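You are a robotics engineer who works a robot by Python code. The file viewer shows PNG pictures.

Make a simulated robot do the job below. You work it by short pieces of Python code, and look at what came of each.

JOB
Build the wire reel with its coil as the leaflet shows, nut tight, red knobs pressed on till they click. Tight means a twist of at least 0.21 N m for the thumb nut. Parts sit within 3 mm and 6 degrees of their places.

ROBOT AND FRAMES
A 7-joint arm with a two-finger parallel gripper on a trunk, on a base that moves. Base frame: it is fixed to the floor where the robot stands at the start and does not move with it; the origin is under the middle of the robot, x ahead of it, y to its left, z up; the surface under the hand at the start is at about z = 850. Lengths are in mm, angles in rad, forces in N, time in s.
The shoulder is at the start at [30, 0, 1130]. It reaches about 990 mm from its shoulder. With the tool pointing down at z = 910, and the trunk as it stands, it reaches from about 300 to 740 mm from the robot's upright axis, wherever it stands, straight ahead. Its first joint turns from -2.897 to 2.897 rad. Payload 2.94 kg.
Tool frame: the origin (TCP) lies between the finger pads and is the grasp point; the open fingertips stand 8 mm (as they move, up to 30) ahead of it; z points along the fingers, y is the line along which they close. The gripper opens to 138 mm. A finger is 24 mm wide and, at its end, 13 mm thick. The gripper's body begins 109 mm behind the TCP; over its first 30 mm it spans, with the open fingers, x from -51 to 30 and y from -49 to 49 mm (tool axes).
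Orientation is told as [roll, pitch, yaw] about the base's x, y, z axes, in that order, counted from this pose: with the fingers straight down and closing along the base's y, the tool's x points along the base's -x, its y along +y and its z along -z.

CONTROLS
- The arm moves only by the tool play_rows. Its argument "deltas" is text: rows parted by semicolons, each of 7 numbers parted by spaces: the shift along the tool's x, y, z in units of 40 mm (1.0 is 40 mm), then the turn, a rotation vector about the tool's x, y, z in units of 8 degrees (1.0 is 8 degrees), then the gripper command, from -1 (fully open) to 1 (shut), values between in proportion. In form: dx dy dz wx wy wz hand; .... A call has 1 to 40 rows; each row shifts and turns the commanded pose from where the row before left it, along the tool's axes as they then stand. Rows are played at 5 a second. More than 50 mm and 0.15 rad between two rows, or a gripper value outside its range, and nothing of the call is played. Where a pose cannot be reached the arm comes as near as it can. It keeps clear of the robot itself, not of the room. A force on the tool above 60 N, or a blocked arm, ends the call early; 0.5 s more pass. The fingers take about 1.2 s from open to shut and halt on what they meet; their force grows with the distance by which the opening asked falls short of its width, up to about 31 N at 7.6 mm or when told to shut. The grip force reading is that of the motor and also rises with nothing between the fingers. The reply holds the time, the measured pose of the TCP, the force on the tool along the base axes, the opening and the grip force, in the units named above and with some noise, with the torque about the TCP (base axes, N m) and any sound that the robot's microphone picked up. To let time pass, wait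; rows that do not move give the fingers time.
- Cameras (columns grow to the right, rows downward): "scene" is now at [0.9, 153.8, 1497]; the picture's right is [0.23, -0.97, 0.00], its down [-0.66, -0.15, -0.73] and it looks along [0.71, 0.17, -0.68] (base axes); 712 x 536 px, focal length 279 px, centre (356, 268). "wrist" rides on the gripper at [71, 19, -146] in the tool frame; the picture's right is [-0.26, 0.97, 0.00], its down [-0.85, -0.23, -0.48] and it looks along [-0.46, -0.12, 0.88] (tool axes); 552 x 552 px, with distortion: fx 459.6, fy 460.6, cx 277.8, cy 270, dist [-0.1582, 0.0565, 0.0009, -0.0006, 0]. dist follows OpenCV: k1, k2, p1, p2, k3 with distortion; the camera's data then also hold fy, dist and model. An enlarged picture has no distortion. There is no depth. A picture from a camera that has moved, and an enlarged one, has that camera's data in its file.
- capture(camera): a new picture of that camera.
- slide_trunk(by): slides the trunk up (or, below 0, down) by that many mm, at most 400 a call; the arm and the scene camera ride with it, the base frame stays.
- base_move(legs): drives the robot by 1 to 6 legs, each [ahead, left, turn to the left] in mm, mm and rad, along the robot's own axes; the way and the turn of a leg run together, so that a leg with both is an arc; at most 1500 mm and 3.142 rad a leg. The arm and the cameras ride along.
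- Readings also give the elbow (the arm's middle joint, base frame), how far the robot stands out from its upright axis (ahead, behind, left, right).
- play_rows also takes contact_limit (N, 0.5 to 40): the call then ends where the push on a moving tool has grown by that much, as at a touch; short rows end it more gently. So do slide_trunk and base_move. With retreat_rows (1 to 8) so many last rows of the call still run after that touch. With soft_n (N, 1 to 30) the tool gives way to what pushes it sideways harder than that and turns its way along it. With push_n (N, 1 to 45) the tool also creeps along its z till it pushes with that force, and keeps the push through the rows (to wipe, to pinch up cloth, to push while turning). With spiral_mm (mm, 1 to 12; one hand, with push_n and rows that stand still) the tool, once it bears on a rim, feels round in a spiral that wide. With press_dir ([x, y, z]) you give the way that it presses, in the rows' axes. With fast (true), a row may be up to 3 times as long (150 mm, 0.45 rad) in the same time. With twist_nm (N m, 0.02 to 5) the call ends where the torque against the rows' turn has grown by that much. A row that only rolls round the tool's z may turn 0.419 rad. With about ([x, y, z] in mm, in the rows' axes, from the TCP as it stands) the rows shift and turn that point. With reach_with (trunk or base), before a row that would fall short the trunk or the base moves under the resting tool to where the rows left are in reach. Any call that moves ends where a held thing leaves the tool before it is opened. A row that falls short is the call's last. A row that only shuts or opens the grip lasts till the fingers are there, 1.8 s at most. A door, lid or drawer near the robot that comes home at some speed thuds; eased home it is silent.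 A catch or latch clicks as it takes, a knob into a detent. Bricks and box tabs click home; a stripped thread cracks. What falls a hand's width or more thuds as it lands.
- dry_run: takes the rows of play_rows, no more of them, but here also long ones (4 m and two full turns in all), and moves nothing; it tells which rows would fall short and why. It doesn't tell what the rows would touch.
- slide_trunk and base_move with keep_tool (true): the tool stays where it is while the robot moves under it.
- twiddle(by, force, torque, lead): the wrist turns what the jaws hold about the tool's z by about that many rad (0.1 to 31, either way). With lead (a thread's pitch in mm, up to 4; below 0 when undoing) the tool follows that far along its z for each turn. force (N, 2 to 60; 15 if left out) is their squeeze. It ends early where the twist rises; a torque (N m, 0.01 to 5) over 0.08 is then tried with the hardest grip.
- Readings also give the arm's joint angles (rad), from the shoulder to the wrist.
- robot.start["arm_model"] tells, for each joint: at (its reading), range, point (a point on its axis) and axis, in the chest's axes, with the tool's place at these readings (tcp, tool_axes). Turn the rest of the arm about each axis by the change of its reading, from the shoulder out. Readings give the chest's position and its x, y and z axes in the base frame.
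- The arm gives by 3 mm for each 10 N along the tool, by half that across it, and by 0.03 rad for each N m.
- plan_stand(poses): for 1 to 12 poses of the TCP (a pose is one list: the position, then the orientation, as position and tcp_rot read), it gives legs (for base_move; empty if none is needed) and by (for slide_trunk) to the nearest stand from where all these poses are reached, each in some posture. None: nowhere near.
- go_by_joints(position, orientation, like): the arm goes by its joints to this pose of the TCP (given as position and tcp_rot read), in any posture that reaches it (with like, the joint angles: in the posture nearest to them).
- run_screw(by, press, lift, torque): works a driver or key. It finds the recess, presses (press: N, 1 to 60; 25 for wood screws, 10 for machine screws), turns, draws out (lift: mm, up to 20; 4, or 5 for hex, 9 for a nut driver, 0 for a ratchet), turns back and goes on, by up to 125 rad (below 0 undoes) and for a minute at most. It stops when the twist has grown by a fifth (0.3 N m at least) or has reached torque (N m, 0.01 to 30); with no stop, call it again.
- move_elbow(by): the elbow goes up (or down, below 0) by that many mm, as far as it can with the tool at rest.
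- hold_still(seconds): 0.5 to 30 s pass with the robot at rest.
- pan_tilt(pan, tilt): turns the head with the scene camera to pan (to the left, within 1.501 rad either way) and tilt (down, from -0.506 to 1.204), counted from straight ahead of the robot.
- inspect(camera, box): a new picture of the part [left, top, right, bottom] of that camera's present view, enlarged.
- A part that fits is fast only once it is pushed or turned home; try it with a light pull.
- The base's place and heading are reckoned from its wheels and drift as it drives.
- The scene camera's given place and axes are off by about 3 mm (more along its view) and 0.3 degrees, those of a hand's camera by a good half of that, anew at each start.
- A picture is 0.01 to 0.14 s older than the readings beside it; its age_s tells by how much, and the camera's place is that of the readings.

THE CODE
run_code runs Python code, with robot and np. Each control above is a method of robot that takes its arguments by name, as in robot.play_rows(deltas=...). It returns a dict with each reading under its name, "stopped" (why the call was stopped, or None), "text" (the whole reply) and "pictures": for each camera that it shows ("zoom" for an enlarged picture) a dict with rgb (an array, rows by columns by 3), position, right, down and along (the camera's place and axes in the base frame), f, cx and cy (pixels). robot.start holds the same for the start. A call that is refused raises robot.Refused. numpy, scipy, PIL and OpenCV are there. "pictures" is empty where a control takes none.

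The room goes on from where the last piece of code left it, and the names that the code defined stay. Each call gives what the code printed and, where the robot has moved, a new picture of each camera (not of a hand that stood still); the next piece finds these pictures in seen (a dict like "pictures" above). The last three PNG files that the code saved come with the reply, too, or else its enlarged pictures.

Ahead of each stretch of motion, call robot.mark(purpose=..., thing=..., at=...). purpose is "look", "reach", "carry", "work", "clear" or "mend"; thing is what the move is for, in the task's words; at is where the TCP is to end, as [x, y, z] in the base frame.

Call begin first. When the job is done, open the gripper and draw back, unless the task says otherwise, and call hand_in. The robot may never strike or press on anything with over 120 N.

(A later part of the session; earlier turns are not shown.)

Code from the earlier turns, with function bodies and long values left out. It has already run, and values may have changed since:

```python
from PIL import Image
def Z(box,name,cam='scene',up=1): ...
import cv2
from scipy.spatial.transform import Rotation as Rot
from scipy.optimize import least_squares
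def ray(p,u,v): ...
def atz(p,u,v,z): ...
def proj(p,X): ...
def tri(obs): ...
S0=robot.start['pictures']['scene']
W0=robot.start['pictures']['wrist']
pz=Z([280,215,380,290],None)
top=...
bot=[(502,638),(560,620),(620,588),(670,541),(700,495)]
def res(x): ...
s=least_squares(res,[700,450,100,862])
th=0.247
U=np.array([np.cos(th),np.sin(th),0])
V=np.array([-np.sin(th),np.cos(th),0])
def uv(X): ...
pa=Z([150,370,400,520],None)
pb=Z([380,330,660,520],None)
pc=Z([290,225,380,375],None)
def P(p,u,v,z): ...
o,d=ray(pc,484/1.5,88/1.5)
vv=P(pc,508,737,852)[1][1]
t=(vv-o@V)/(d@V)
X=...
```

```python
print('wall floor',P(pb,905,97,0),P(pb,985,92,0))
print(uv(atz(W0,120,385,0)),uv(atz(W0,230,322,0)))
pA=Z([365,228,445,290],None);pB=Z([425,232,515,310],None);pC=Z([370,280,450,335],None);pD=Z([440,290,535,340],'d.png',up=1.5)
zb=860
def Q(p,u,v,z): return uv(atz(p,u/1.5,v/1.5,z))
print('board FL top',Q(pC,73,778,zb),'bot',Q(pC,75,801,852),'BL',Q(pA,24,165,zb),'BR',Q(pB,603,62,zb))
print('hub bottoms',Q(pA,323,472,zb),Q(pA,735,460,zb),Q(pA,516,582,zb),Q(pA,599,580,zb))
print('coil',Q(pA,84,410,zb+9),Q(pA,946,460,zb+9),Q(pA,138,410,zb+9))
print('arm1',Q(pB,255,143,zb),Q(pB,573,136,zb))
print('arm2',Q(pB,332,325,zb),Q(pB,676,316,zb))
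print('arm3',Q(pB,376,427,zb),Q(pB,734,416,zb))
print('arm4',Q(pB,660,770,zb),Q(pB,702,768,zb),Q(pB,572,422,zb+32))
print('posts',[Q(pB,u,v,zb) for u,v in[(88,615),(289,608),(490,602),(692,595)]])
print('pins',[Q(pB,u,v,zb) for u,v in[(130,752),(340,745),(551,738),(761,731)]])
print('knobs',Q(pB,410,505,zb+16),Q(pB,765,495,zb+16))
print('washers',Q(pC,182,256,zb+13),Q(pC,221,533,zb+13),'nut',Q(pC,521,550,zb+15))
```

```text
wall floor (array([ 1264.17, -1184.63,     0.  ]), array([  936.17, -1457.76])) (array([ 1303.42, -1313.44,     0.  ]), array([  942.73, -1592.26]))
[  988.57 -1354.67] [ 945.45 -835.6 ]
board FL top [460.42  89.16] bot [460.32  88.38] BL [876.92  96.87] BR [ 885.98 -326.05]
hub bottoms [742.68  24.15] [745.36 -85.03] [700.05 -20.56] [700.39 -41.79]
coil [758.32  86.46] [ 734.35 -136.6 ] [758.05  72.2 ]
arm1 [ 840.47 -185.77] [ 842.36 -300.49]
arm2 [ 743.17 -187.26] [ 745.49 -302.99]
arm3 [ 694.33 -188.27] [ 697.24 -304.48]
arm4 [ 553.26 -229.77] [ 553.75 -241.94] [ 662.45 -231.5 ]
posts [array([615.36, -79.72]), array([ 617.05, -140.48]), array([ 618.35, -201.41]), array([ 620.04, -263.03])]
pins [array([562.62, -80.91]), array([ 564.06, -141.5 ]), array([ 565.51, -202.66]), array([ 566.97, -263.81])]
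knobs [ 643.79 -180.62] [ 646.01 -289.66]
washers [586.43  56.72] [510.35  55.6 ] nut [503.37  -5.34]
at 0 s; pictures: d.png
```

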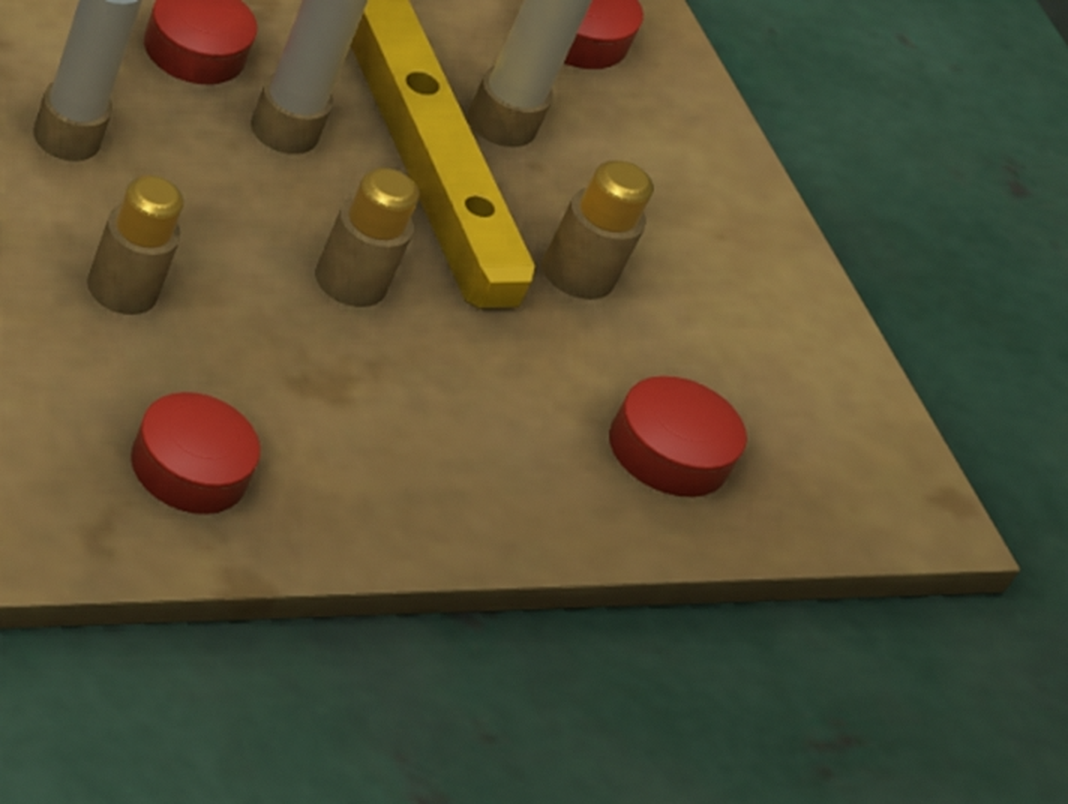

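```python
from scipy.spatial.transform import Slerp
import pickle,time
R0=np.diag([-1.,1,-1]); EZ=np.array([0,0,1.])
def W(u,v,z): return u*U+v*V+z*EZ
def uvz(X): X=np.array(X,float);return np.array([X@U,X@V,X[2]])
def Rof(rpy): return Rot.from_euler('xyz',rpy).as_matrix()@R0
def rpy(R): return Rot.from_matrix(R@R0).as_euler('xyz')
def Rz(a): return Rot.from_rotvec([0,0,a]).as_matrix()
def ori(yaw,tilt=0):
    # yaw: heading of tool -x in table frame; tilt>0: fingers point toward tool -x
    return Rz(th+yaw)@Rot.from_rotvec([0,-tilt,0]).as_matrix()@R0
def gcmd(gap): return float(np.clip(1-2*gap/138,-1,1))
def tipoff(gap): return 30-100*(1-np.sqrt(1-((gap/2-6)/100)**2))
ST=dict(r=robot.start,gap=138.,p=np.array(robot.start['position']),R=Rof(robot.start['tcp_rot']))
LOG=[]
def upd(r,show=True):
    ST['r']=r
    if 'position' in r:
        ST['p']=np.array(r['position'],float);ST['R']=Rof(r['tcp_rot'])
    if show:
        extra=[l for l in r['text'].split('\n') if not any(l.startswith(k) for k in('clock','position','tcp_rot','contact_force','torque','finger_gap','grasp_force','joint angles','elbow','trunk travel','robot x','stands out','chest','head pan'))]
        print('t',r.get('clock'),'uvz',uvz(ST['p']),'rpy',np.round(r['tcp_rot'],3).tolist(),'F',uvz(r['contact_force']),'T',uvz(r['torque']),'gap',r['finger_gap'],'gf',r['grasp_force'],'q',np.round(r['joint angles'],2),'stop',r['stopped'],extra)
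    return r
r0=robot.start['robot x, y, heading']
tgt=W(36,25,0);dth=th-r0[2]
d=Rz(-r0[2])[:2,:2]@(tgt[:2]-r0[:2])
M=np.array([[np.sin(dth),-(1-np.cos(dth))],[1-np.cos(dth),np.sin(dth)]])/dth
leg=np.linalg.solve(M,d);print(leg)
robot.mark(purpose='reach',thing='stand',at=W(797,268,945).tolist())
r=upd(robot.slide_trunk(by=100))
r=upd(robot.base_move(legs=[[float(leg[0]),float(leg[1]),float(dth)]]))
print(r['text'])
```

```text
[30.99 31.31]
t 1.8 uvz [ 314.89 -295.97 1225.4 ] rpy [-0.001, 0.0, 0.0] F [-0.61  0.05  0.2 ] T [-0.01  0.02  0.  ] gap 138.0 gf 0.0 q [ 0.47  0.09 -0.08  1.83  0.01  1.22 -0.55] stop None []
t 3.1 uvz [ 415.25 -178.96 1224.6 ] rpy [0.0, 0.001, 0.258] F [-0.07  0.12  0.4 ] T [ 0.03 -0.05  0.02] gap 138.0 gf 0.0 q [ 0.47  0.09 -0.08  1.83  0.01  1.22 -0.55] stop None []
clock: 3.1
position: [446.4, -72.0, 1224.6]
tcp_rot: [0.0, 0.001, 0.258]
contact_force: [-0.1, 0.1, 0.4]
torque: [0.04, -0.04, 0.02]
finger_gap: 138.0
grasp_force: 0.0
joint angles: [0.471, 0.087, -0.077, 1.833, 0.007, 1.222, -0.55]
elbow: [119.8, 24.8, 1585.1]
trunk travel left (down, up): [-450.0, 4.0]
robot x, y, heading: [27.5, 35.5, 0.254]
stands out: [429.0, 283.0, 283.0, 304.0]
chest position: [26.3, 33.7, 1229.9]
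chest axes: [[0.9668, 0.2556, 0.0001], [-0.2556, 0.9668, 0.0005], [0.0, -0.0005, 1.0]]
head pan, tilt: [0.229, 0.747]
at 3 s; pictures: scene, wrist
```

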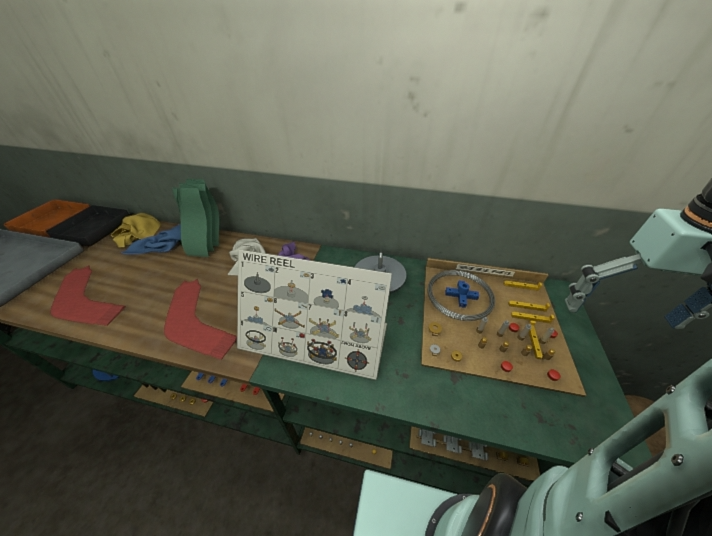

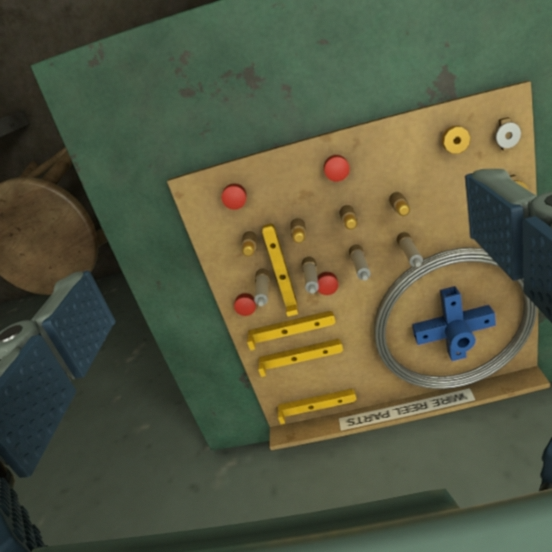

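```python
def ZW(X,size,cam='wrist',name=None,up=1):
    # zoom centred on a world point; size = box width in base-camera px
    p=CUR[cam]; c=proj(p,X); H,Wd=p['rgb'].shape[:2]
    w=size;h=size*H/Wd
    l=int(np.clip(c[0]-w/2,0,Wd-w));t=int(np.clip(c[1]-h/2,0,H-h))
    z=Z([l,t,l+w,t+h],name,cam,up); z['tool']=(ST['p'].copy(),ST['R'].copy()); z['cam']=cam
    return z
CUR={}
def cap():
    for c in('wrist','scene'):
        r=robot.capture(camera=c);CUR[c]=r['pictures'][c];CUR[c]['tool']=(ST['p'].copy(),ST['R'].copy());CUR[c]['cam']=c
    return r
r=cap();print(r.keys(),r['text'])
V1={}
V1['full']=CUR['wrist'];V1['sfull']=CUR['scene']
for n,X,s in [('hub',W(745,-31,885),110),('coil',W(745,-25,870),200),('nutw',W(507,25,870),110),('arm1',W(850,-243,870),110),('arm23',W(728,-245,870),120),('pR',W(600,-235,890),130),('pL',W(600,-110,890),130),('kF',W(510,-220,870),160)]:
    V1[n]=ZW(X,s)
    V1['s'+n]=ZW(X,119,'scene')
print({k:v for k,v in V1['hub'].items() if k!='rgb'})
print({k:v for k,v in CUR['wrist'].items() if k!='rgb'})
V1['sstand']=ZW(W(797,268,900),119,'scene')
def mont(ps,name,cols=2,up=1):
    ims=[p['rgb'] if isinstance(p,dict) else p for p in ps]
    h=max(i.shape[0] for i in ims);w=max(i.shape[1] for i in ims)
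    rows=(len(ims)+cols-1)//cols
    M=np.zeros((rows*h,cols*w,3),np.uint8)
    for k,i in enumerate(ims): M[k//cols*h:k//cols*h+i.shape[0],k%cols*w:k%cols*w+i.shape[1]]=i
    im=Image.fromarray(M)
    if up!=1: im=im.resize((int(im.width*up),int(im.height*up)),Image.LANCZOS)
    im.save(name)
mont([V1[k] for k in('hub','nutw','arm1','arm23')],'a.png')
mont([V1[k] for k in('pR','pL','kF','coil')],'b.png')
mont([V1['sstand']],'c.png',1,1.5)
```

```text
dict_keys(['stopped', 'text', 'taken', 'pictures']) taken
{'position': array([ 372.3,  -72.7, 1372.1]), 'right': array([ 0.01,  1.  , -0.  ]), 'down': array([ 0.88, -0.01,  0.48]), 'along': array([ 0.48, -0.  , -0.88]), 'f': 2116.1, 'cx': -536.3, 'cy': -17.2, 'age_s': 0.043, 'tool': (array([ 446.4,  -72. , 1224.6]), array([[-0.97, -0.26, -0.  ],
       [-0.26,  0.97, -0.  ],
       [ 0.  ,  0.  , -1.  ]])), 'cam': 'wrist'}
{'position': array([ 372.3,  -72.7, 1372.1]), 'right': array([ 0.01,  1.  , -0.  ]), 'down': array([ 0.88, -0.01,  0.48]), 'along': array([ 0.48, -0.  , -0.88]), 'f': 459.6, 'cx': 277.8, 'cy': 270.0, 'fy': 460.6, 'dist': array([-0.16,  0.06,  0.  , -0.  ,  0.  ]), 'model': 'radial', 'age_s': 0.043, 'tool': (array([ 446.4,  -72. , 1224.6]), array([[-0.97, -0.26, -0.  ],
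       [-0.26,  0.97, -0.  ],
       [ 0.  ,  0.  , -1.  ]])), 'cam': 'wrist'}
at 3 s; pictures: a.png, b.png, c.png
```

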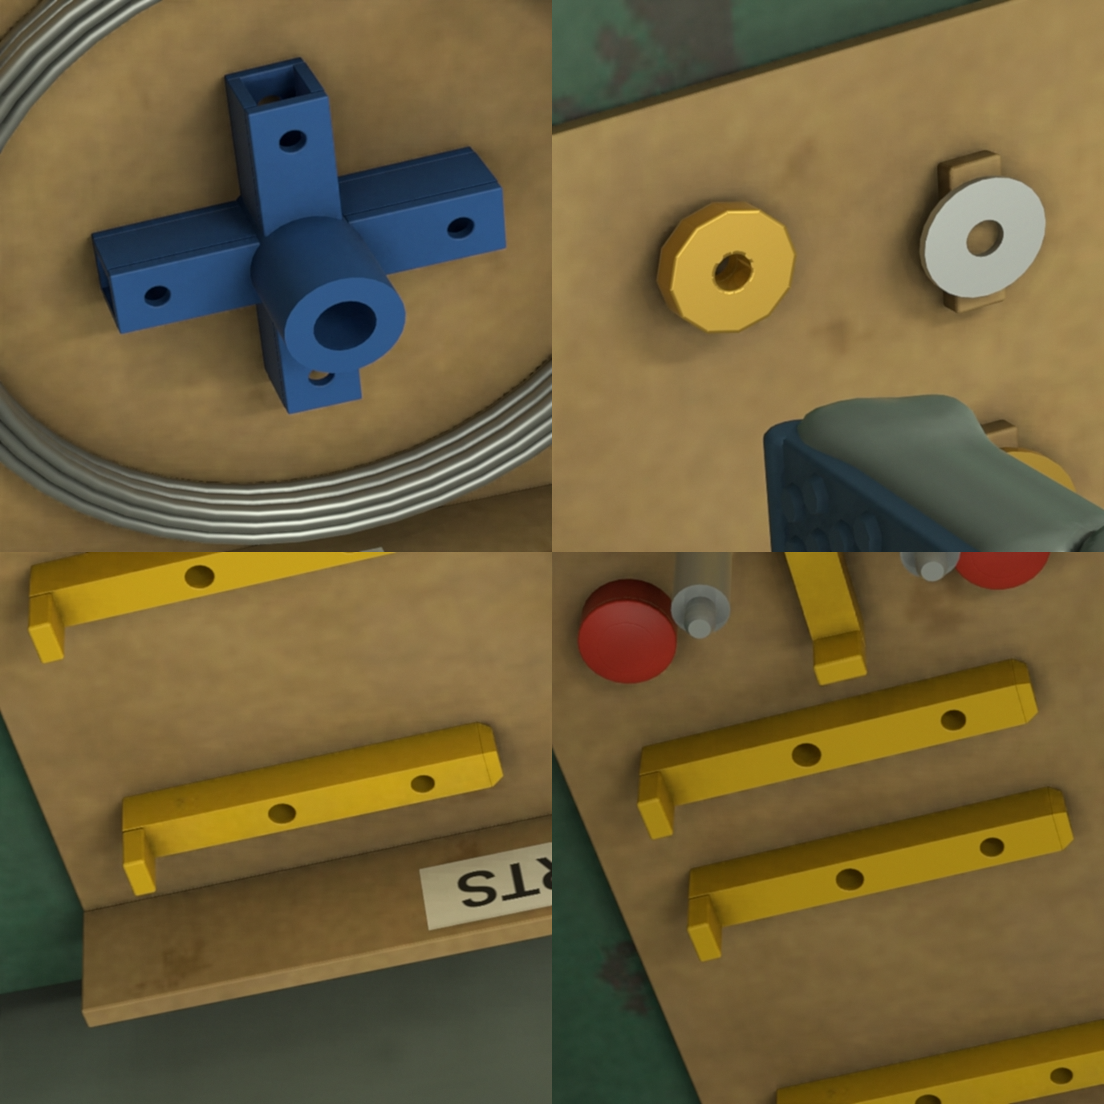

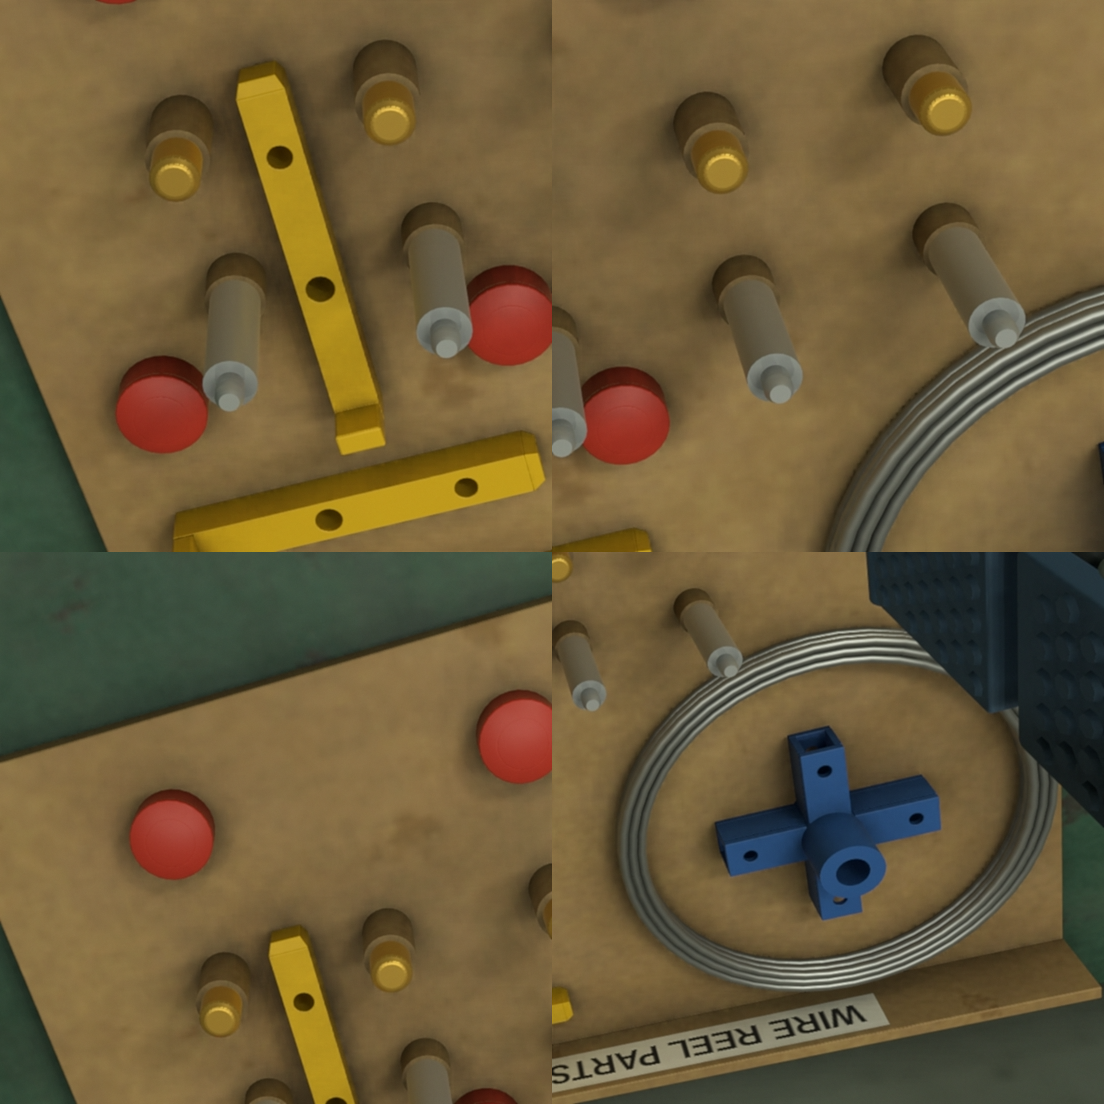

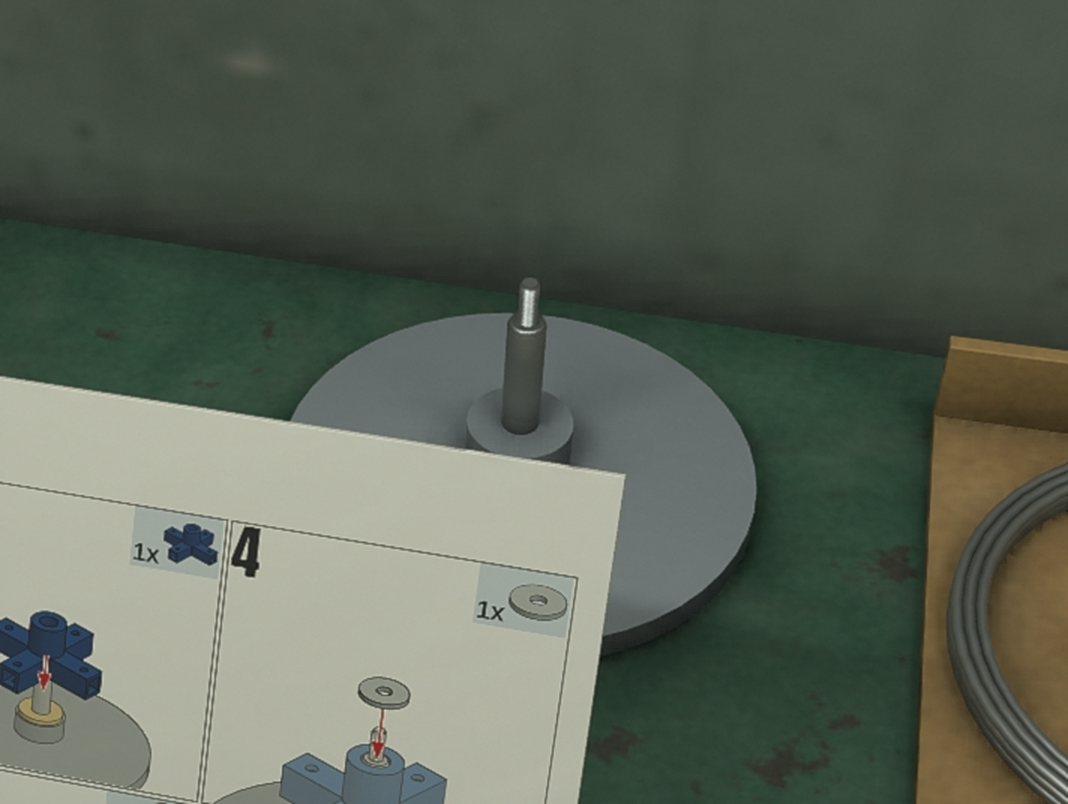

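```python
from scipy.interpolate import PchipInterpolator,CubicSpline
def path(wps,vmax=32,wmax=0.11,acc=9,p0=None,R0_=None,g0=None,blend=40,nmin=2):
    """wps: list of (p,R,gap); None keeps. returns list of poses, corner-rounded, eased"""
    P=[ST['p'] if p0 is None else p0];Rs=[ST['R'] if R0_ is None else R0_];G=[ST['gap'] if g0 is None else g0]
    for p,R,g in wps:
        P.append(P[-1] if p is None else np.array(p,float));Rs.append(Rs[-1] if R is None else R);G.append(G[-1] if g is None else g)
    P=np.array(P);rr=Rot.from_matrix(np.array(Rs))
    L=[max(np.linalg.norm(P[i+1]-P[i]),(rr[i].inv()*rr[i+1]).magnitude()*vmax/wmax,1e-3) for i in range(len(P)-1)]
    s=np.r_[0,np.cumsum(L)];T=s[-1];sl=Slerp(s,rr)
    n=nmin
    while True:
        k=np.arange(1,n+1);v=np.minimum(vmax,acc*np.minimum(k,n+1-k))
        if v.sum()>=T: break
        n+=1
    ss=np.cumsum(v)*T/v.sum();ss[-1]=T
    out=[]
    for x in ss:
        b=min(blend,x,T-x)
        xs=np.clip(x+np.linspace(-b,b,9),0,T)
        p=np.array([np.interp(xs,s,P[:,j]).mean() for j in range(3)])
        out.append((p,sl(xs).mean().as_matrix(),float(np.interp(x,s,G))))
    return out
def rows(poses,p0=None,R0_=None):
    p=ST['p'] if p0 is None else p0;R=ST['R'] if R0_ is None else R0_;o=[]
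    for q,Q_,g in poses:
        d=R.T@(q-p)/40;w=Rot.from_matrix(R.T@Q_).as_rotvec()/np.radians(8)
        o.append(' '.join('%.5f'%x for x in [*d,*w,gcmd(g)]));p,R=q,Q_
    return '; '.join(o)
def play(poses,show=True,**kw):
    assert len(poses)<=40,len(poses)
    r=robot.play_rows(deltas=rows(poses),**kw)
    ST['gap']=poses[-1][2];upd(r,show)
    ST['aim']=poses[-1]
    if show: print('  n',len(poses),'err',uvz(ST['p']-poses[-1][0]),np.round(Rot.from_matrix(ST['R']@poses[-1][1].T).as_rotvec(),4).tolist())
    for c,p in r['pictures'].items():
        CUR[c]=p;p['tool']=(ST['p'].copy(),ST['R'].copy());p['cam']=c
    return r
def dry(poses):
    t=robot.dry_run(deltas=rows(poses))['text'];print(len(poses),t);return t
ps=V1['sstand']
for nm,(u,v) in dict(tip=(530,283),sh=(527,324),boss=(520,423)).items():
    print(nm,uvz(atz(ps,u/1.5,v/1.5,dict(tip=966,sh=944,boss=885)[nm])))
Rs_=ori(0.30,0.36);zt=Rs_[:,2]
gS=W(797,268,921)
pre=gS-zt*115
ps_=path([(W(610,0,1170),ori(0.15,0.15),100),(W(715,170,1085),Rs_,70),(pre,Rs_,60)])
print(uvz(pre));dry(ps_+path([(gS,None,None)],p0=pre,R0_=Rs_,g0=60))
```

```text
tip [796.25 275.55 966.  ]
sh [797.12 275.57 944.  ]
boss [802.53 275.92 885.  ]
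[ 758.3   256.03 1028.63]
29 every row is in reach
at 3 s; pictures: scene, wrist
```

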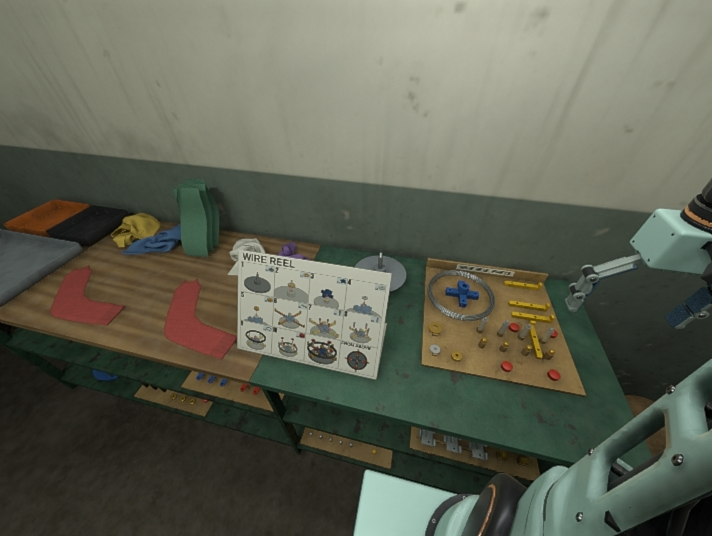

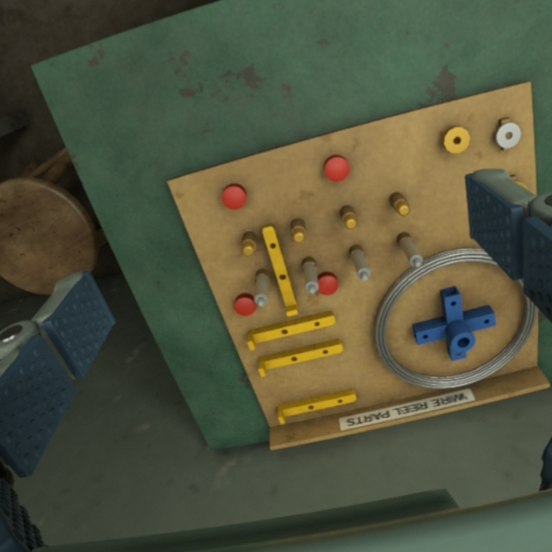

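```python
gS=W(797,275,921);pre=gS-zt*115
ps_=path([(W(610,0,1170),ori(0.15,0.15),100),(W(715,175,1085),Rs_,70),(pre,Rs_,60)])
robot.mark(purpose='reach',thing='stand',at=gS.tolist())
r=play(ps_);print(r['elbow'],uvz(r['elbow']),r['chest position'])
V2=dict(full=CUR['wrist'])
V2['sp']=ZW(W(797,275,925),200,name='a.png',up=1.5)
```

```text
t 8.4 uvz [ 756.91  263.13 1030.  ] rpy [0.003, -0.364, 0.548] F [ 0.36 -0.19 -0.3 ] T [-0.02 -0.    0.01] gap 60.1 gf 0.0 q [-0.27  0.93  0.09  1.12 -0.12  0.72  0.1 ] stop None ["joints allow a turn about the tool's z of: [3.316, -3.491]"]
  n 22 err [-1.39  0.1   1.37] [0.0045, -0.002, 0.0021]
[317.3, 200.5, 1417.2] [ 356.69  116.84 1417.2 ] [26.3, 34.2, 1229.9]
at 8 s; pictures: scene, wrist, a.png
```

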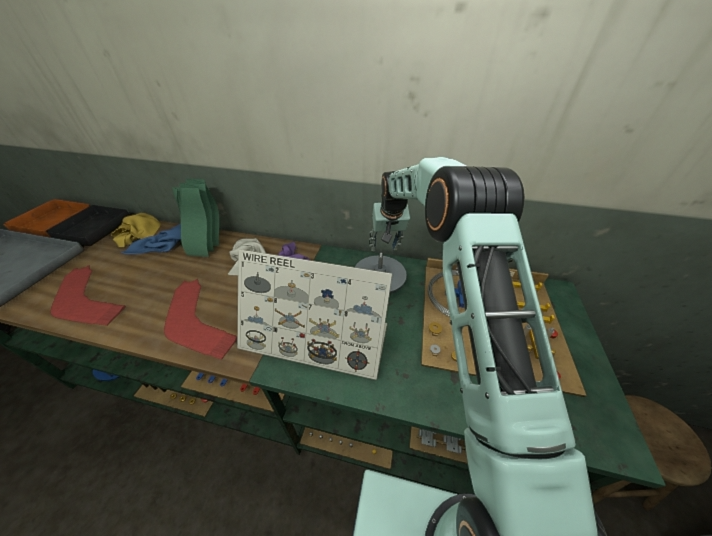

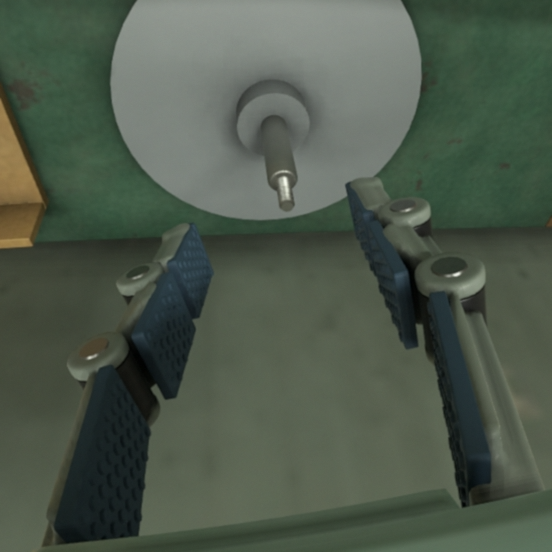

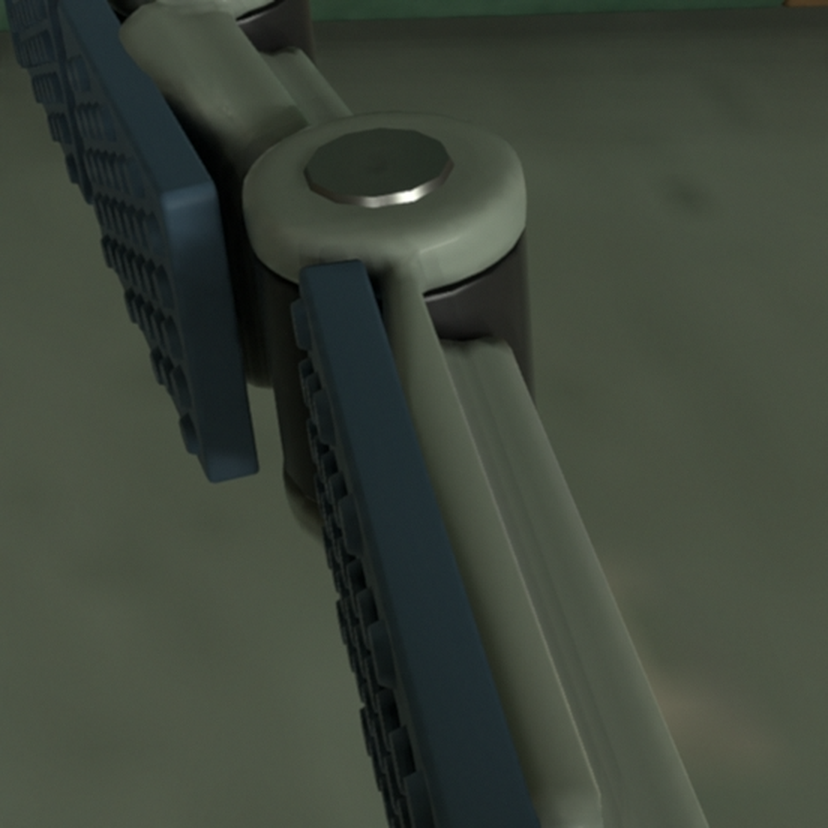

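```python
from scipy.ndimage import map_coordinates,gaussian_filter
def edges(p,pts3,tan3,k=6,sig=1.0,score=None):
    a=np.atleast_2d(proj(p,pts3));b=np.atleast_2d(proj(p,pts3+0.1*tan3));t=b-a;t/=np.linalg.norm(t,axis=1)[:,None];n=np.stack([t[:,1],-t[:,0]],1)
    key='sm%g'%sig
    if key not in p: p[key]=gaussian_filter(p['rgb'].astype(np.float32),(sig,sig,0))
    I=p[key];H,Wd=I.shape[:2];s=np.arange(-k,k+.01,.25);out=[]
    for i in range(len(a)):
        q=a[i]+s[:,None]*n[i]
        if q.min()<2 or q[:,0].max()>Wd-3 or q[:,1].max()>H-3: continue
        pr=np.mean([np.stack([map_coordinates(I[...,c],[(q+j*t[i])[:,1],(q+j*t[i])[:,0]],order=1) for c in range(3)],1) for j in(-1.5,0,1.5)],0)
        g=pr[4:]-pr[:-4]
        g=np.linalg.norm(g,axis=1) if score is None else np.abs(g@np.array(score))
        j=int(np.argmax(g))
        if j==0 or j==len(g)-1: continue
        lo=j;hi=j
        while lo>0 and g[lo-1]>.7*g[j]: lo-=1
        while hi<len(g)-1 and g[hi+1]>.7*g[j]: hi+=1
        w=g[lo:hi+1]-.7*g[j];sj=(s[2:-2][lo:hi+1]*w).sum()/w.sum()
        out.append((i,a[i]+sj*n[i],n[i],g[j]))
    return out
def circ(c,R,ang): 
    d=np.cos(ang)[:,None]*U+np.sin(ang)[:,None]*V
    return c+R*d, -np.sin(ang)[:,None]*U+np.cos(ang)[:,None]*V
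def fitc(pics,c,R,free='xy',arcs=None,ks=(10,5,3),gmin=2,draw=None,score=None,N=72,verbose=True):
    """c=uvz centre; free: letters of x y z r. arcs: per-picture (a0,a1) degrees in table frame"""
    if isinstance(pics,dict): pics=[pics]
    x=np.array([*c,R],float);idx=['xyzr'.index(f) for f in free]
    arcs=arcs or [(0,360)]*len(pics)
    if isinstance(arcs,tuple): arcs=[arcs]*len(pics)
    for k in ks:
        E=[]
        for p,(a0,a1) in zip(pics,arcs):
            ang=np.radians(np.linspace(a0,a1,N,endpoint=False))
            e=[q for q in edges(p,*circ(W(*x[:3]),x[3],ang),k=k,score=score) if q[3]>gmin]
            if e: E.append((p,ang[[q[0] for q in e]],np.array([q[1] for q in e]),np.array([q[2] for q in e])))
        def res(y):
            xx=x.copy();xx[idx]=y
            return np.concatenate([((np.atleast_2d(proj(p,circ(W(*xx[:3]),xx[3],a)[0]))-q)*n).sum(1) for p,a,q,n in E])
        s=least_squares(res,x[idx],loss='cauchy',f_scale=max(.5,k/6));x[idx]=s.x
    if verbose: print('fit',x,'med res',round(float(np.median(np.abs(s.fun))),2),'n',len(s.fun))
    if draw is not None:
        for p,a,q,n in E:
            im=p.setdefault('dr',p['rgb'].copy())
            for w in np.atleast_2d(proj(p,circ(W(*x[:3]),x[3],np.linspace(0,2*np.pi,40,endpoint=False))[0])):
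                cv2.circle(im,(int(round(w[0])),int(round(w[1]))),1,(255,0,255),-1)
    return x
def dr(p): return p.get('dr',p['rgb'])
def mark3(p,Xs,col=(0,255,0),r=2):
    im=p.setdefault('dr',p['rgb'].copy())
    for w in np.atleast_2d(proj(p,Xs)): cv2.circle(im,(int(round(w[0])),int(round(w[1]))),r,col,-1)
_play=play
def play(poses,show=True,**kw):
    r=_play(poses,show,**kw);cap();return r
cap()
V2=dict(full=CUR['wrist'],sfull=CUR['scene'])
V2['sp']=ZW(W(797,275,925),170);V2['ssp']=ZW(W(790,275,960),119,'scene')
x=fitc(V2['full'],(797,275,864),100,'xyr',draw=1)
x=fitc(V2['sp'],(x[0],x[1],882),21,'xyr',draw=1)
x=fitc([V2['full'],V1['sstand']],(x[0],x[1],864),100,'xyzr',arcs=[(0,360),(-140,60)],draw=1)
mont([dr(V2['full']),dr(V2['sp'])],'a.png');mont([dr(V2['ssp'])],'b.png',1,1.5)
```

```text
fit [786.88 274.49 864.   101.64] med res 0.08 n 51
fit [792.28 275.82 882.    23.13] med res 0.09 n 55
fit [783.71 273.55 878.31  98.41] med res 0.14 n 91
at 8 s; pictures: a.png, b.png
```

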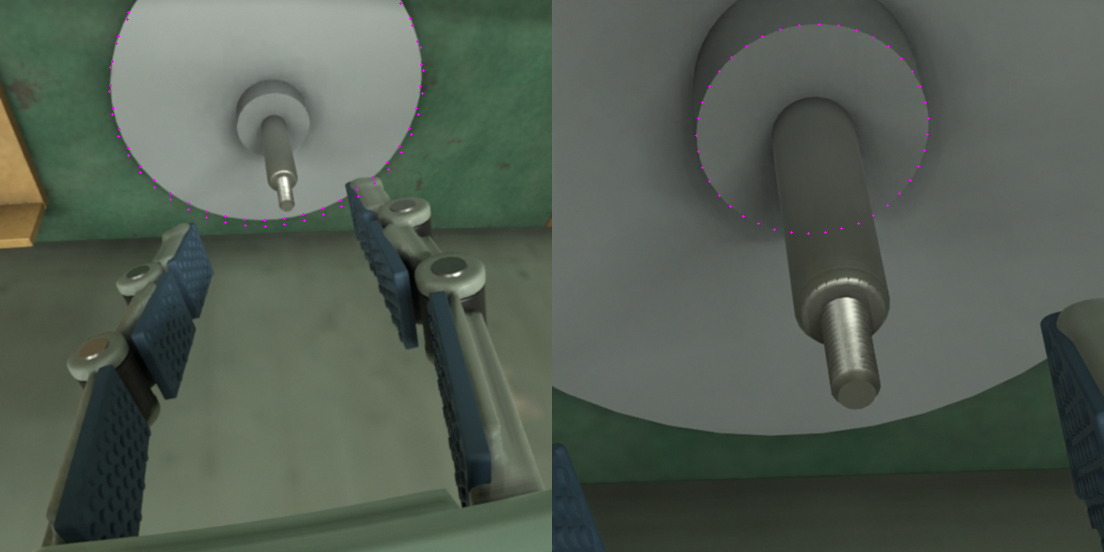

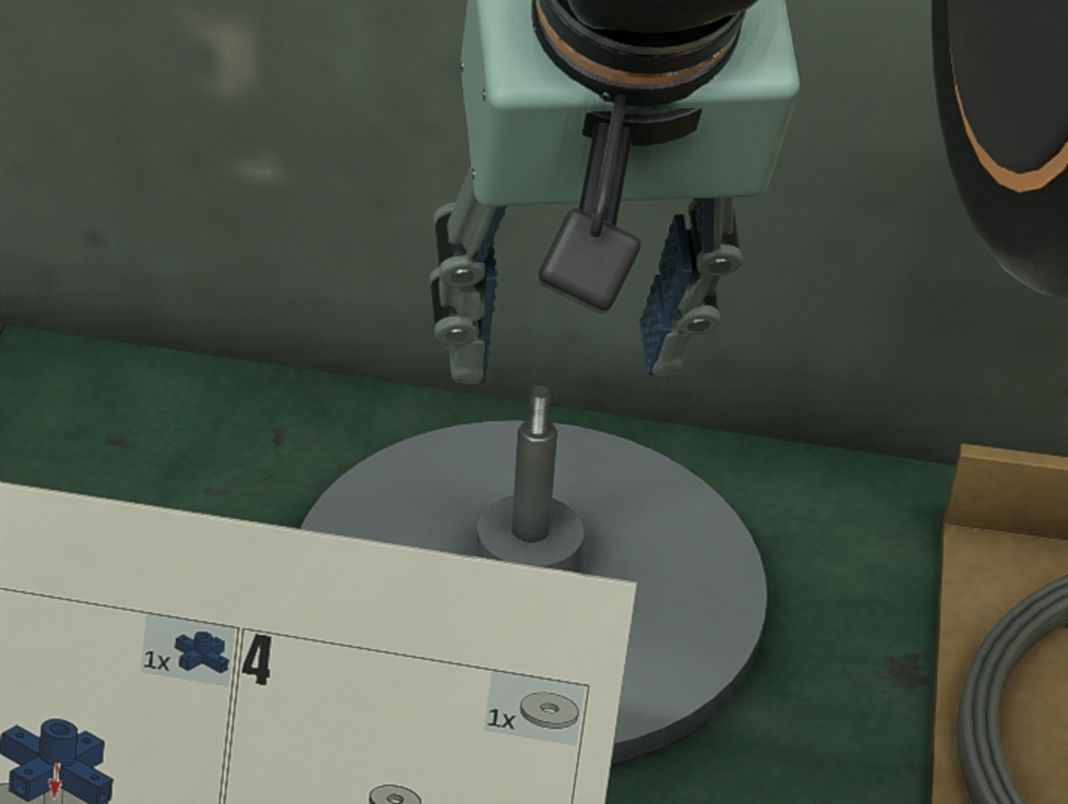

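```python
def totool(p):
    t,R=p['tool'];q=dict(p);q['position']=R.T@(p['position']-t)
    for k in('right','down','along'): q[k]=R.T@p[k]
    return q
pt=totool(V2['full']);print(pt['position'],pt['right'],pt['down'],pt['along'])
def atplane(p,u,v,n,c): o,d=ray(p,u,v);n=np.array(n,float);return o+d*(c-o@n)/(d@n)
for u,v,y in[(346,184,30),(191,223,-30),(213,272,-30),(198,318,-30),(160,268,-30),(175,398,-30),(135,337,-30)]: print(atplane(pt,u,v,[0,1,0],y))
c=W(785.8,274.2,0)
for nm,(u,v) in dict(tip=(302,395),sh=(292,305),boss=(261,129)).items():
    o,d=ray(V2['sp'],u,v); t=((c[:2]-o[:2])@d[:2])/(d[:2]@d[:2]); print(nm,uvz(o+t*d))
a=Z([130,200,250,320],None,'wrist');b=Z([320,160,440,280],None,'wrist');mont([a,b],'a.png')
```

```text
[  72.11   18.85 -145.02] [-0.26  0.97  0.  ] [-0.85 -0.23 -0.48] [-0.46 -0.12  0.88]
[12.35 30.   25.33]
[ 16.5  -30.    14.29]
[ -7.62 -30.    18.47]
[ -5.55 -30.   -17.34]
[ 21.15 -30.   -29.76]
[ -4.44 -30.   -56.29]
[ 19.03 -30.   -59.88]
tip [785.78 274.28 968.47]
sh [785.63 275.05 945.84]
boss [785.69 274.77 891.01]
at 8 s; pictures: a.png
```

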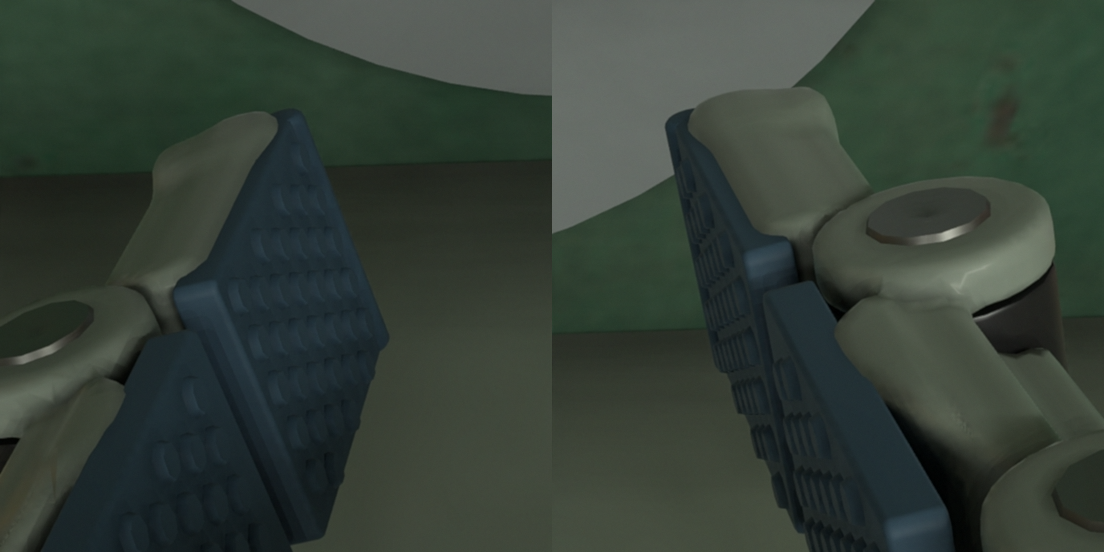

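```python
gS=W(785.8,274.4,929)+Rs_[:,1]*1.3
robot.mark(purpose='reach',thing='stand',at=gS.tolist())
r=play(path([(gS,Rs_,36)],vmax=24,acc=6))
V3=dict(full=CUR['wrist']);V3['sp']=ZW(W(786,274,930),200)
print(fitc(V3['full'],(786,274,892),22.3,'xy',arcs=(60,300),draw=1))
mont([dr(V3['full']),V3['sp']],'a.png')
```

```text
t 10.3 uvz [785.87 275.73 928.7 ] rpy [-0.004, -0.355, 0.551] F [-1.21  0.1  -0.6 ] T [ 0.02  0.03 -0.01] gap 35.9 gf 0.1 q [-0.29  1.2   0.08  0.9  -0.13  0.69  0.1 ] stop None ["joints allow a turn about the tool's z of: [3.316, -3.491]"]
  n 8 err [ 0.45  0.09 -0.3 ] [-0.0058, 0.0023, 0.0026]
fit [787.23 274.5  892.    22.3 ] med res 0.34 n 65
[787.23 274.5  892.    22.3 ]
at 10 s; pictures: scene, wrist, a.png
```

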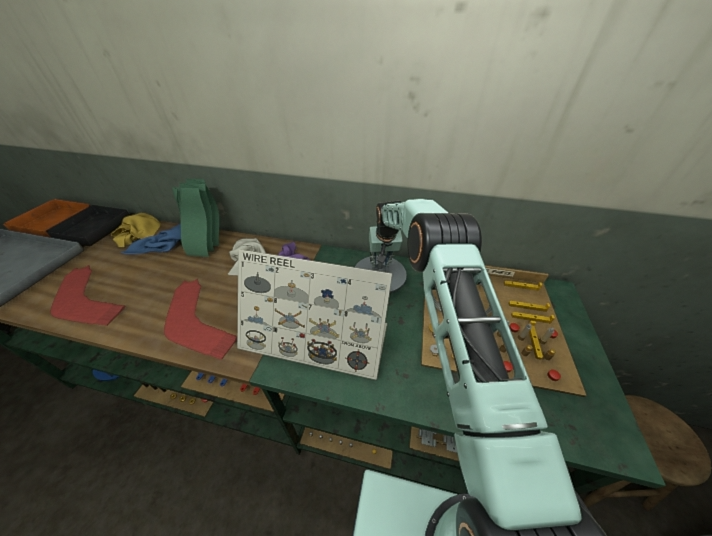

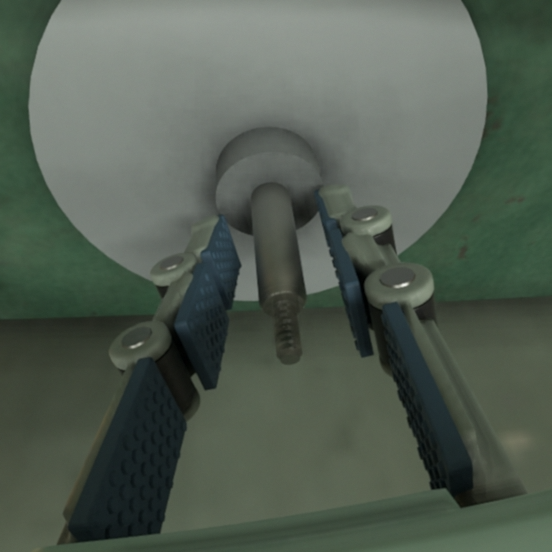

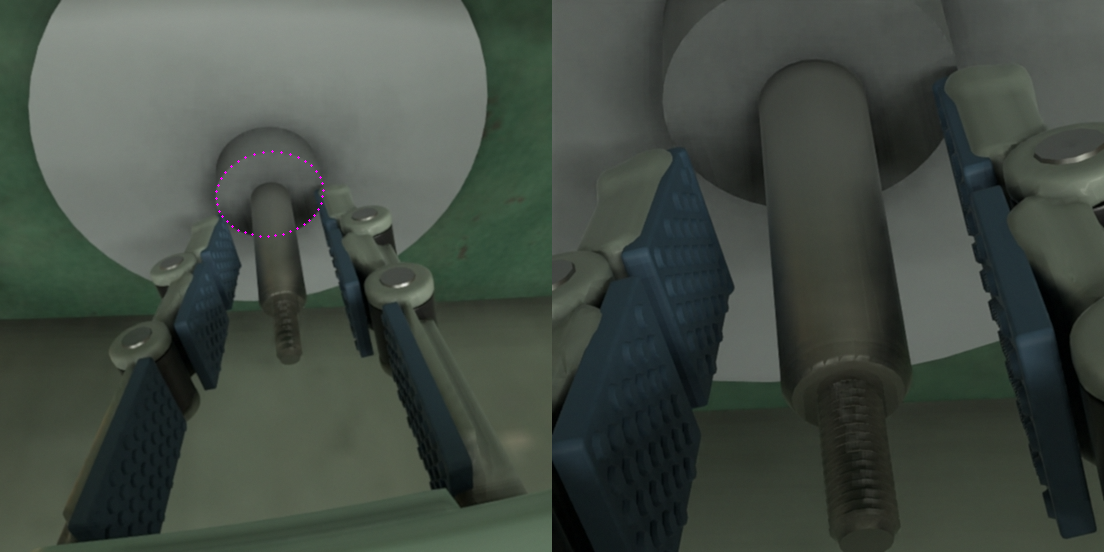

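```python
xd=fitc([V2['full'],V3['full']],(786,274.3,866),100.8,'xyzr',ks=(4,3,2))
xb=fitc([V2['sp'],V3['full']],(787,274.5,891),22.3,'xyzr',ks=(8,4,2))
# board left edge in wrist views
for p,pts in((V2['full'],[(2,88),(24,147),(45,203)]),(V1['full'],[(531,82),(534,160),(540,360)])):
    print([uvz(atz(p,u,v,862)) for u,v in pts])
s=V1['sfull']
print('scene board',[uvz(atz(s,u,v,862)) for u,v in[(421,365),(425,267)]])
S=V2['ssp'];print('scene disc',fitc(S,(795,275,866),100,'xyr',arcs=(-150,70)))
zz=ZW(W(500,210,900),200,'scene','a.png',1.5)
```

```text
fit [782.64 273.79 872.06  98.66] med res 0.15 n 96
fit [783.14 274.02 897.25  21.76] med res 0.11 n 114
[array([770.88, 104.99, 862.  ]), array([814.97, 105.05, 862.  ]), array([865.71, 104.73, 862.  ])]
[array([453.64,  96.89, 862.  ]), array([544.02,  97.83, 862.  ]), array([858.2 , 112.31, 862.  ])]
scene board [array([456.82,  95.52, 862.  ]), array([873.65, 109.49, 862.  ])]
fit [796.53 275.36 866.   100.22] med res 0.17 n 70
scene disc [796.53 275.36 866.   100.22]
at 10 s; pictures: a.png
```

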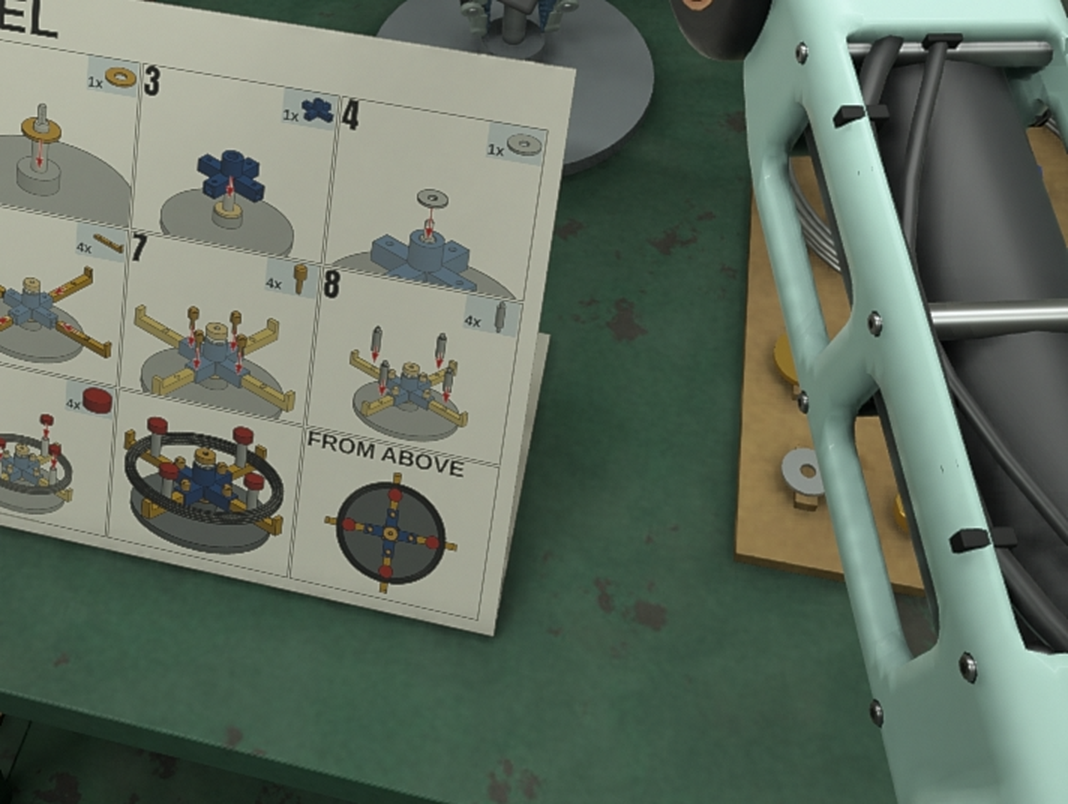

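```python
print('leaf back',uvz(atz(zz,549/1.5,334/1.5,854)),'front',uvz(atz(zz,494/1.5,635/1.5,854)))
o,d=ray(zz,575/1.5,70/1.5);vv=uvz(atz(zz,494/1.5,635/1.5,854))[1];X=o+d*(vv-o@V)/(d@V);print('top',uvz(X))
def grip(gap,dp=None,n=0,show=True):
    p=ST['p']+(0 if dp is None else dp)
    return play([(p,ST['R'],gap)]*(1+n),show)
r=grip(0,n=1)
robot.mark(purpose='carry',thing='stand',at=W(712,209,930).tolist())
p0=ST['p'].copy()
r=play([(p0+EZ*z,ST['R'],0) for z in(3,7,11,14,16,16,16)],contact_limit=38)
```

```text
leaf back [581.08 212.68 854.  ] front [389.2  210.31 854.  ]
top [ 490.    210.31 1161.62]
t 11.2 uvz [785.94 276.02 928.7 ] rpy [-0.004, -0.355, 0.551] F [ 0.29  0.75 -0.6 ] T [0.1  0.02 0.  ] gap 15.6 gf 30.9 q [-0.29  1.2   0.08  0.9  -0.13  0.69  0.1 ] stop None ['mean force: [0.0, 0.33, 0.05]', "joints allow a turn about the tool's z of: [3.316, -3.491]"]
  n 2 err [0.07 0.29 0.  ] [0.0, 0.0, 0.0]
t 12.8 uvz [786.16 276.07 928.7 ] rpy [-0.004, -0.348, 0.549] F [  6.53   3.41 -22.7 ] T [ 0.12 -0.19 -0.06] gap 15.6 gf 30.7 q [-0.29  1.19  0.08  0.91 -0.13  0.7   0.1 ] stop None ['mean force: [5.67, 5.31, -23.68]', "joints allow a turn about the tool's z of: [3.316, -3.491]"]
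  n 7 err [  0.22   0.05 -16.  ] [-0.0037, 0.006, -0.002]
at 13 s; pictures: scene, wrist
```

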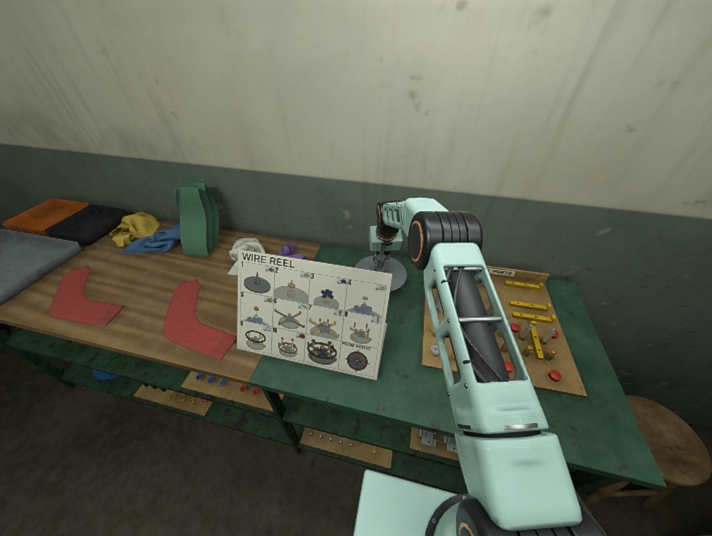

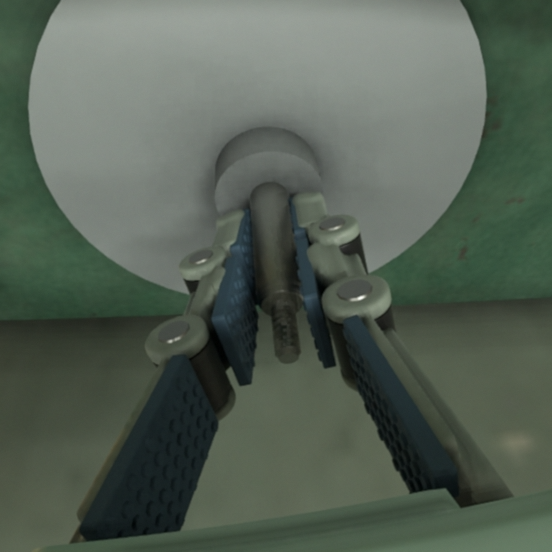

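```python
print(r['text'])
dv=W(-72,-65,0);dn=dv/np.linalg.norm(dv)
p0=ST['p'].copy()
r=play([(p0+dn*s,ST['R'],0) for s in(2,4,6,8,10,10,10)],contact_limit=25)
print(uvz(ST['p']-p0),r['chest position'])
```

```text
clock: 12.8
position: [694.8, 459.9, 928.7]
tcp_rot: [-0.004, -0.348, 0.549]
contact_force: [5.5, 4.9, -22.7]
mean force: [5.67, 5.31, -23.68]
torque: [0.16, -0.16, -0.06]
finger_gap: 15.6
grasp_force: 30.7
joint angles: [-0.291, 1.189, 0.08, 0.908, -0.127, 0.696, 0.099]
elbow: [347.9, 227.2, 1332.5]
joints allow a turn about the tool's z of: [3.316, -3.491]
trunk travel left (down, up): [-450.0, 4.0]
robot x, y, heading: [27.6, 35.7, 0.254]
stands out: [780.0, 283.0, 283.0, 283.0]
chest position: [28.6, 36.9, 1229.3]
chest axes: [[0.9667, 0.256, -0.0037], [-0.256, 0.9667, -0.0014], [0.0032, 0.0022, 1.0]]
head pan, tilt: [0.229, 0.747]
t 14.4 uvz [778.17 271.38 929.1 ] rpy [0.002, -0.35, 0.549] F [  5.32   5.98 -23.3 ] T [ 0.16 -0.09 -0.06] gap 15.6 gf 30.7 q [-0.28  1.16  0.08  0.97 -0.13  0.66  0.1 ] stop None ['mean force: [4.62, 6.69, -23.66]', "joints allow a turn about the tool's z of: [3.316, -3.491]"]
  n 7 err [-0.57  2.01  0.4 ] [0.0059, 0.0012, 0.0021]
[-7.99 -4.69  0.4 ] [28.4, 36.9, 1229.4]
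at 14 s; pictures: scene, wrist
```

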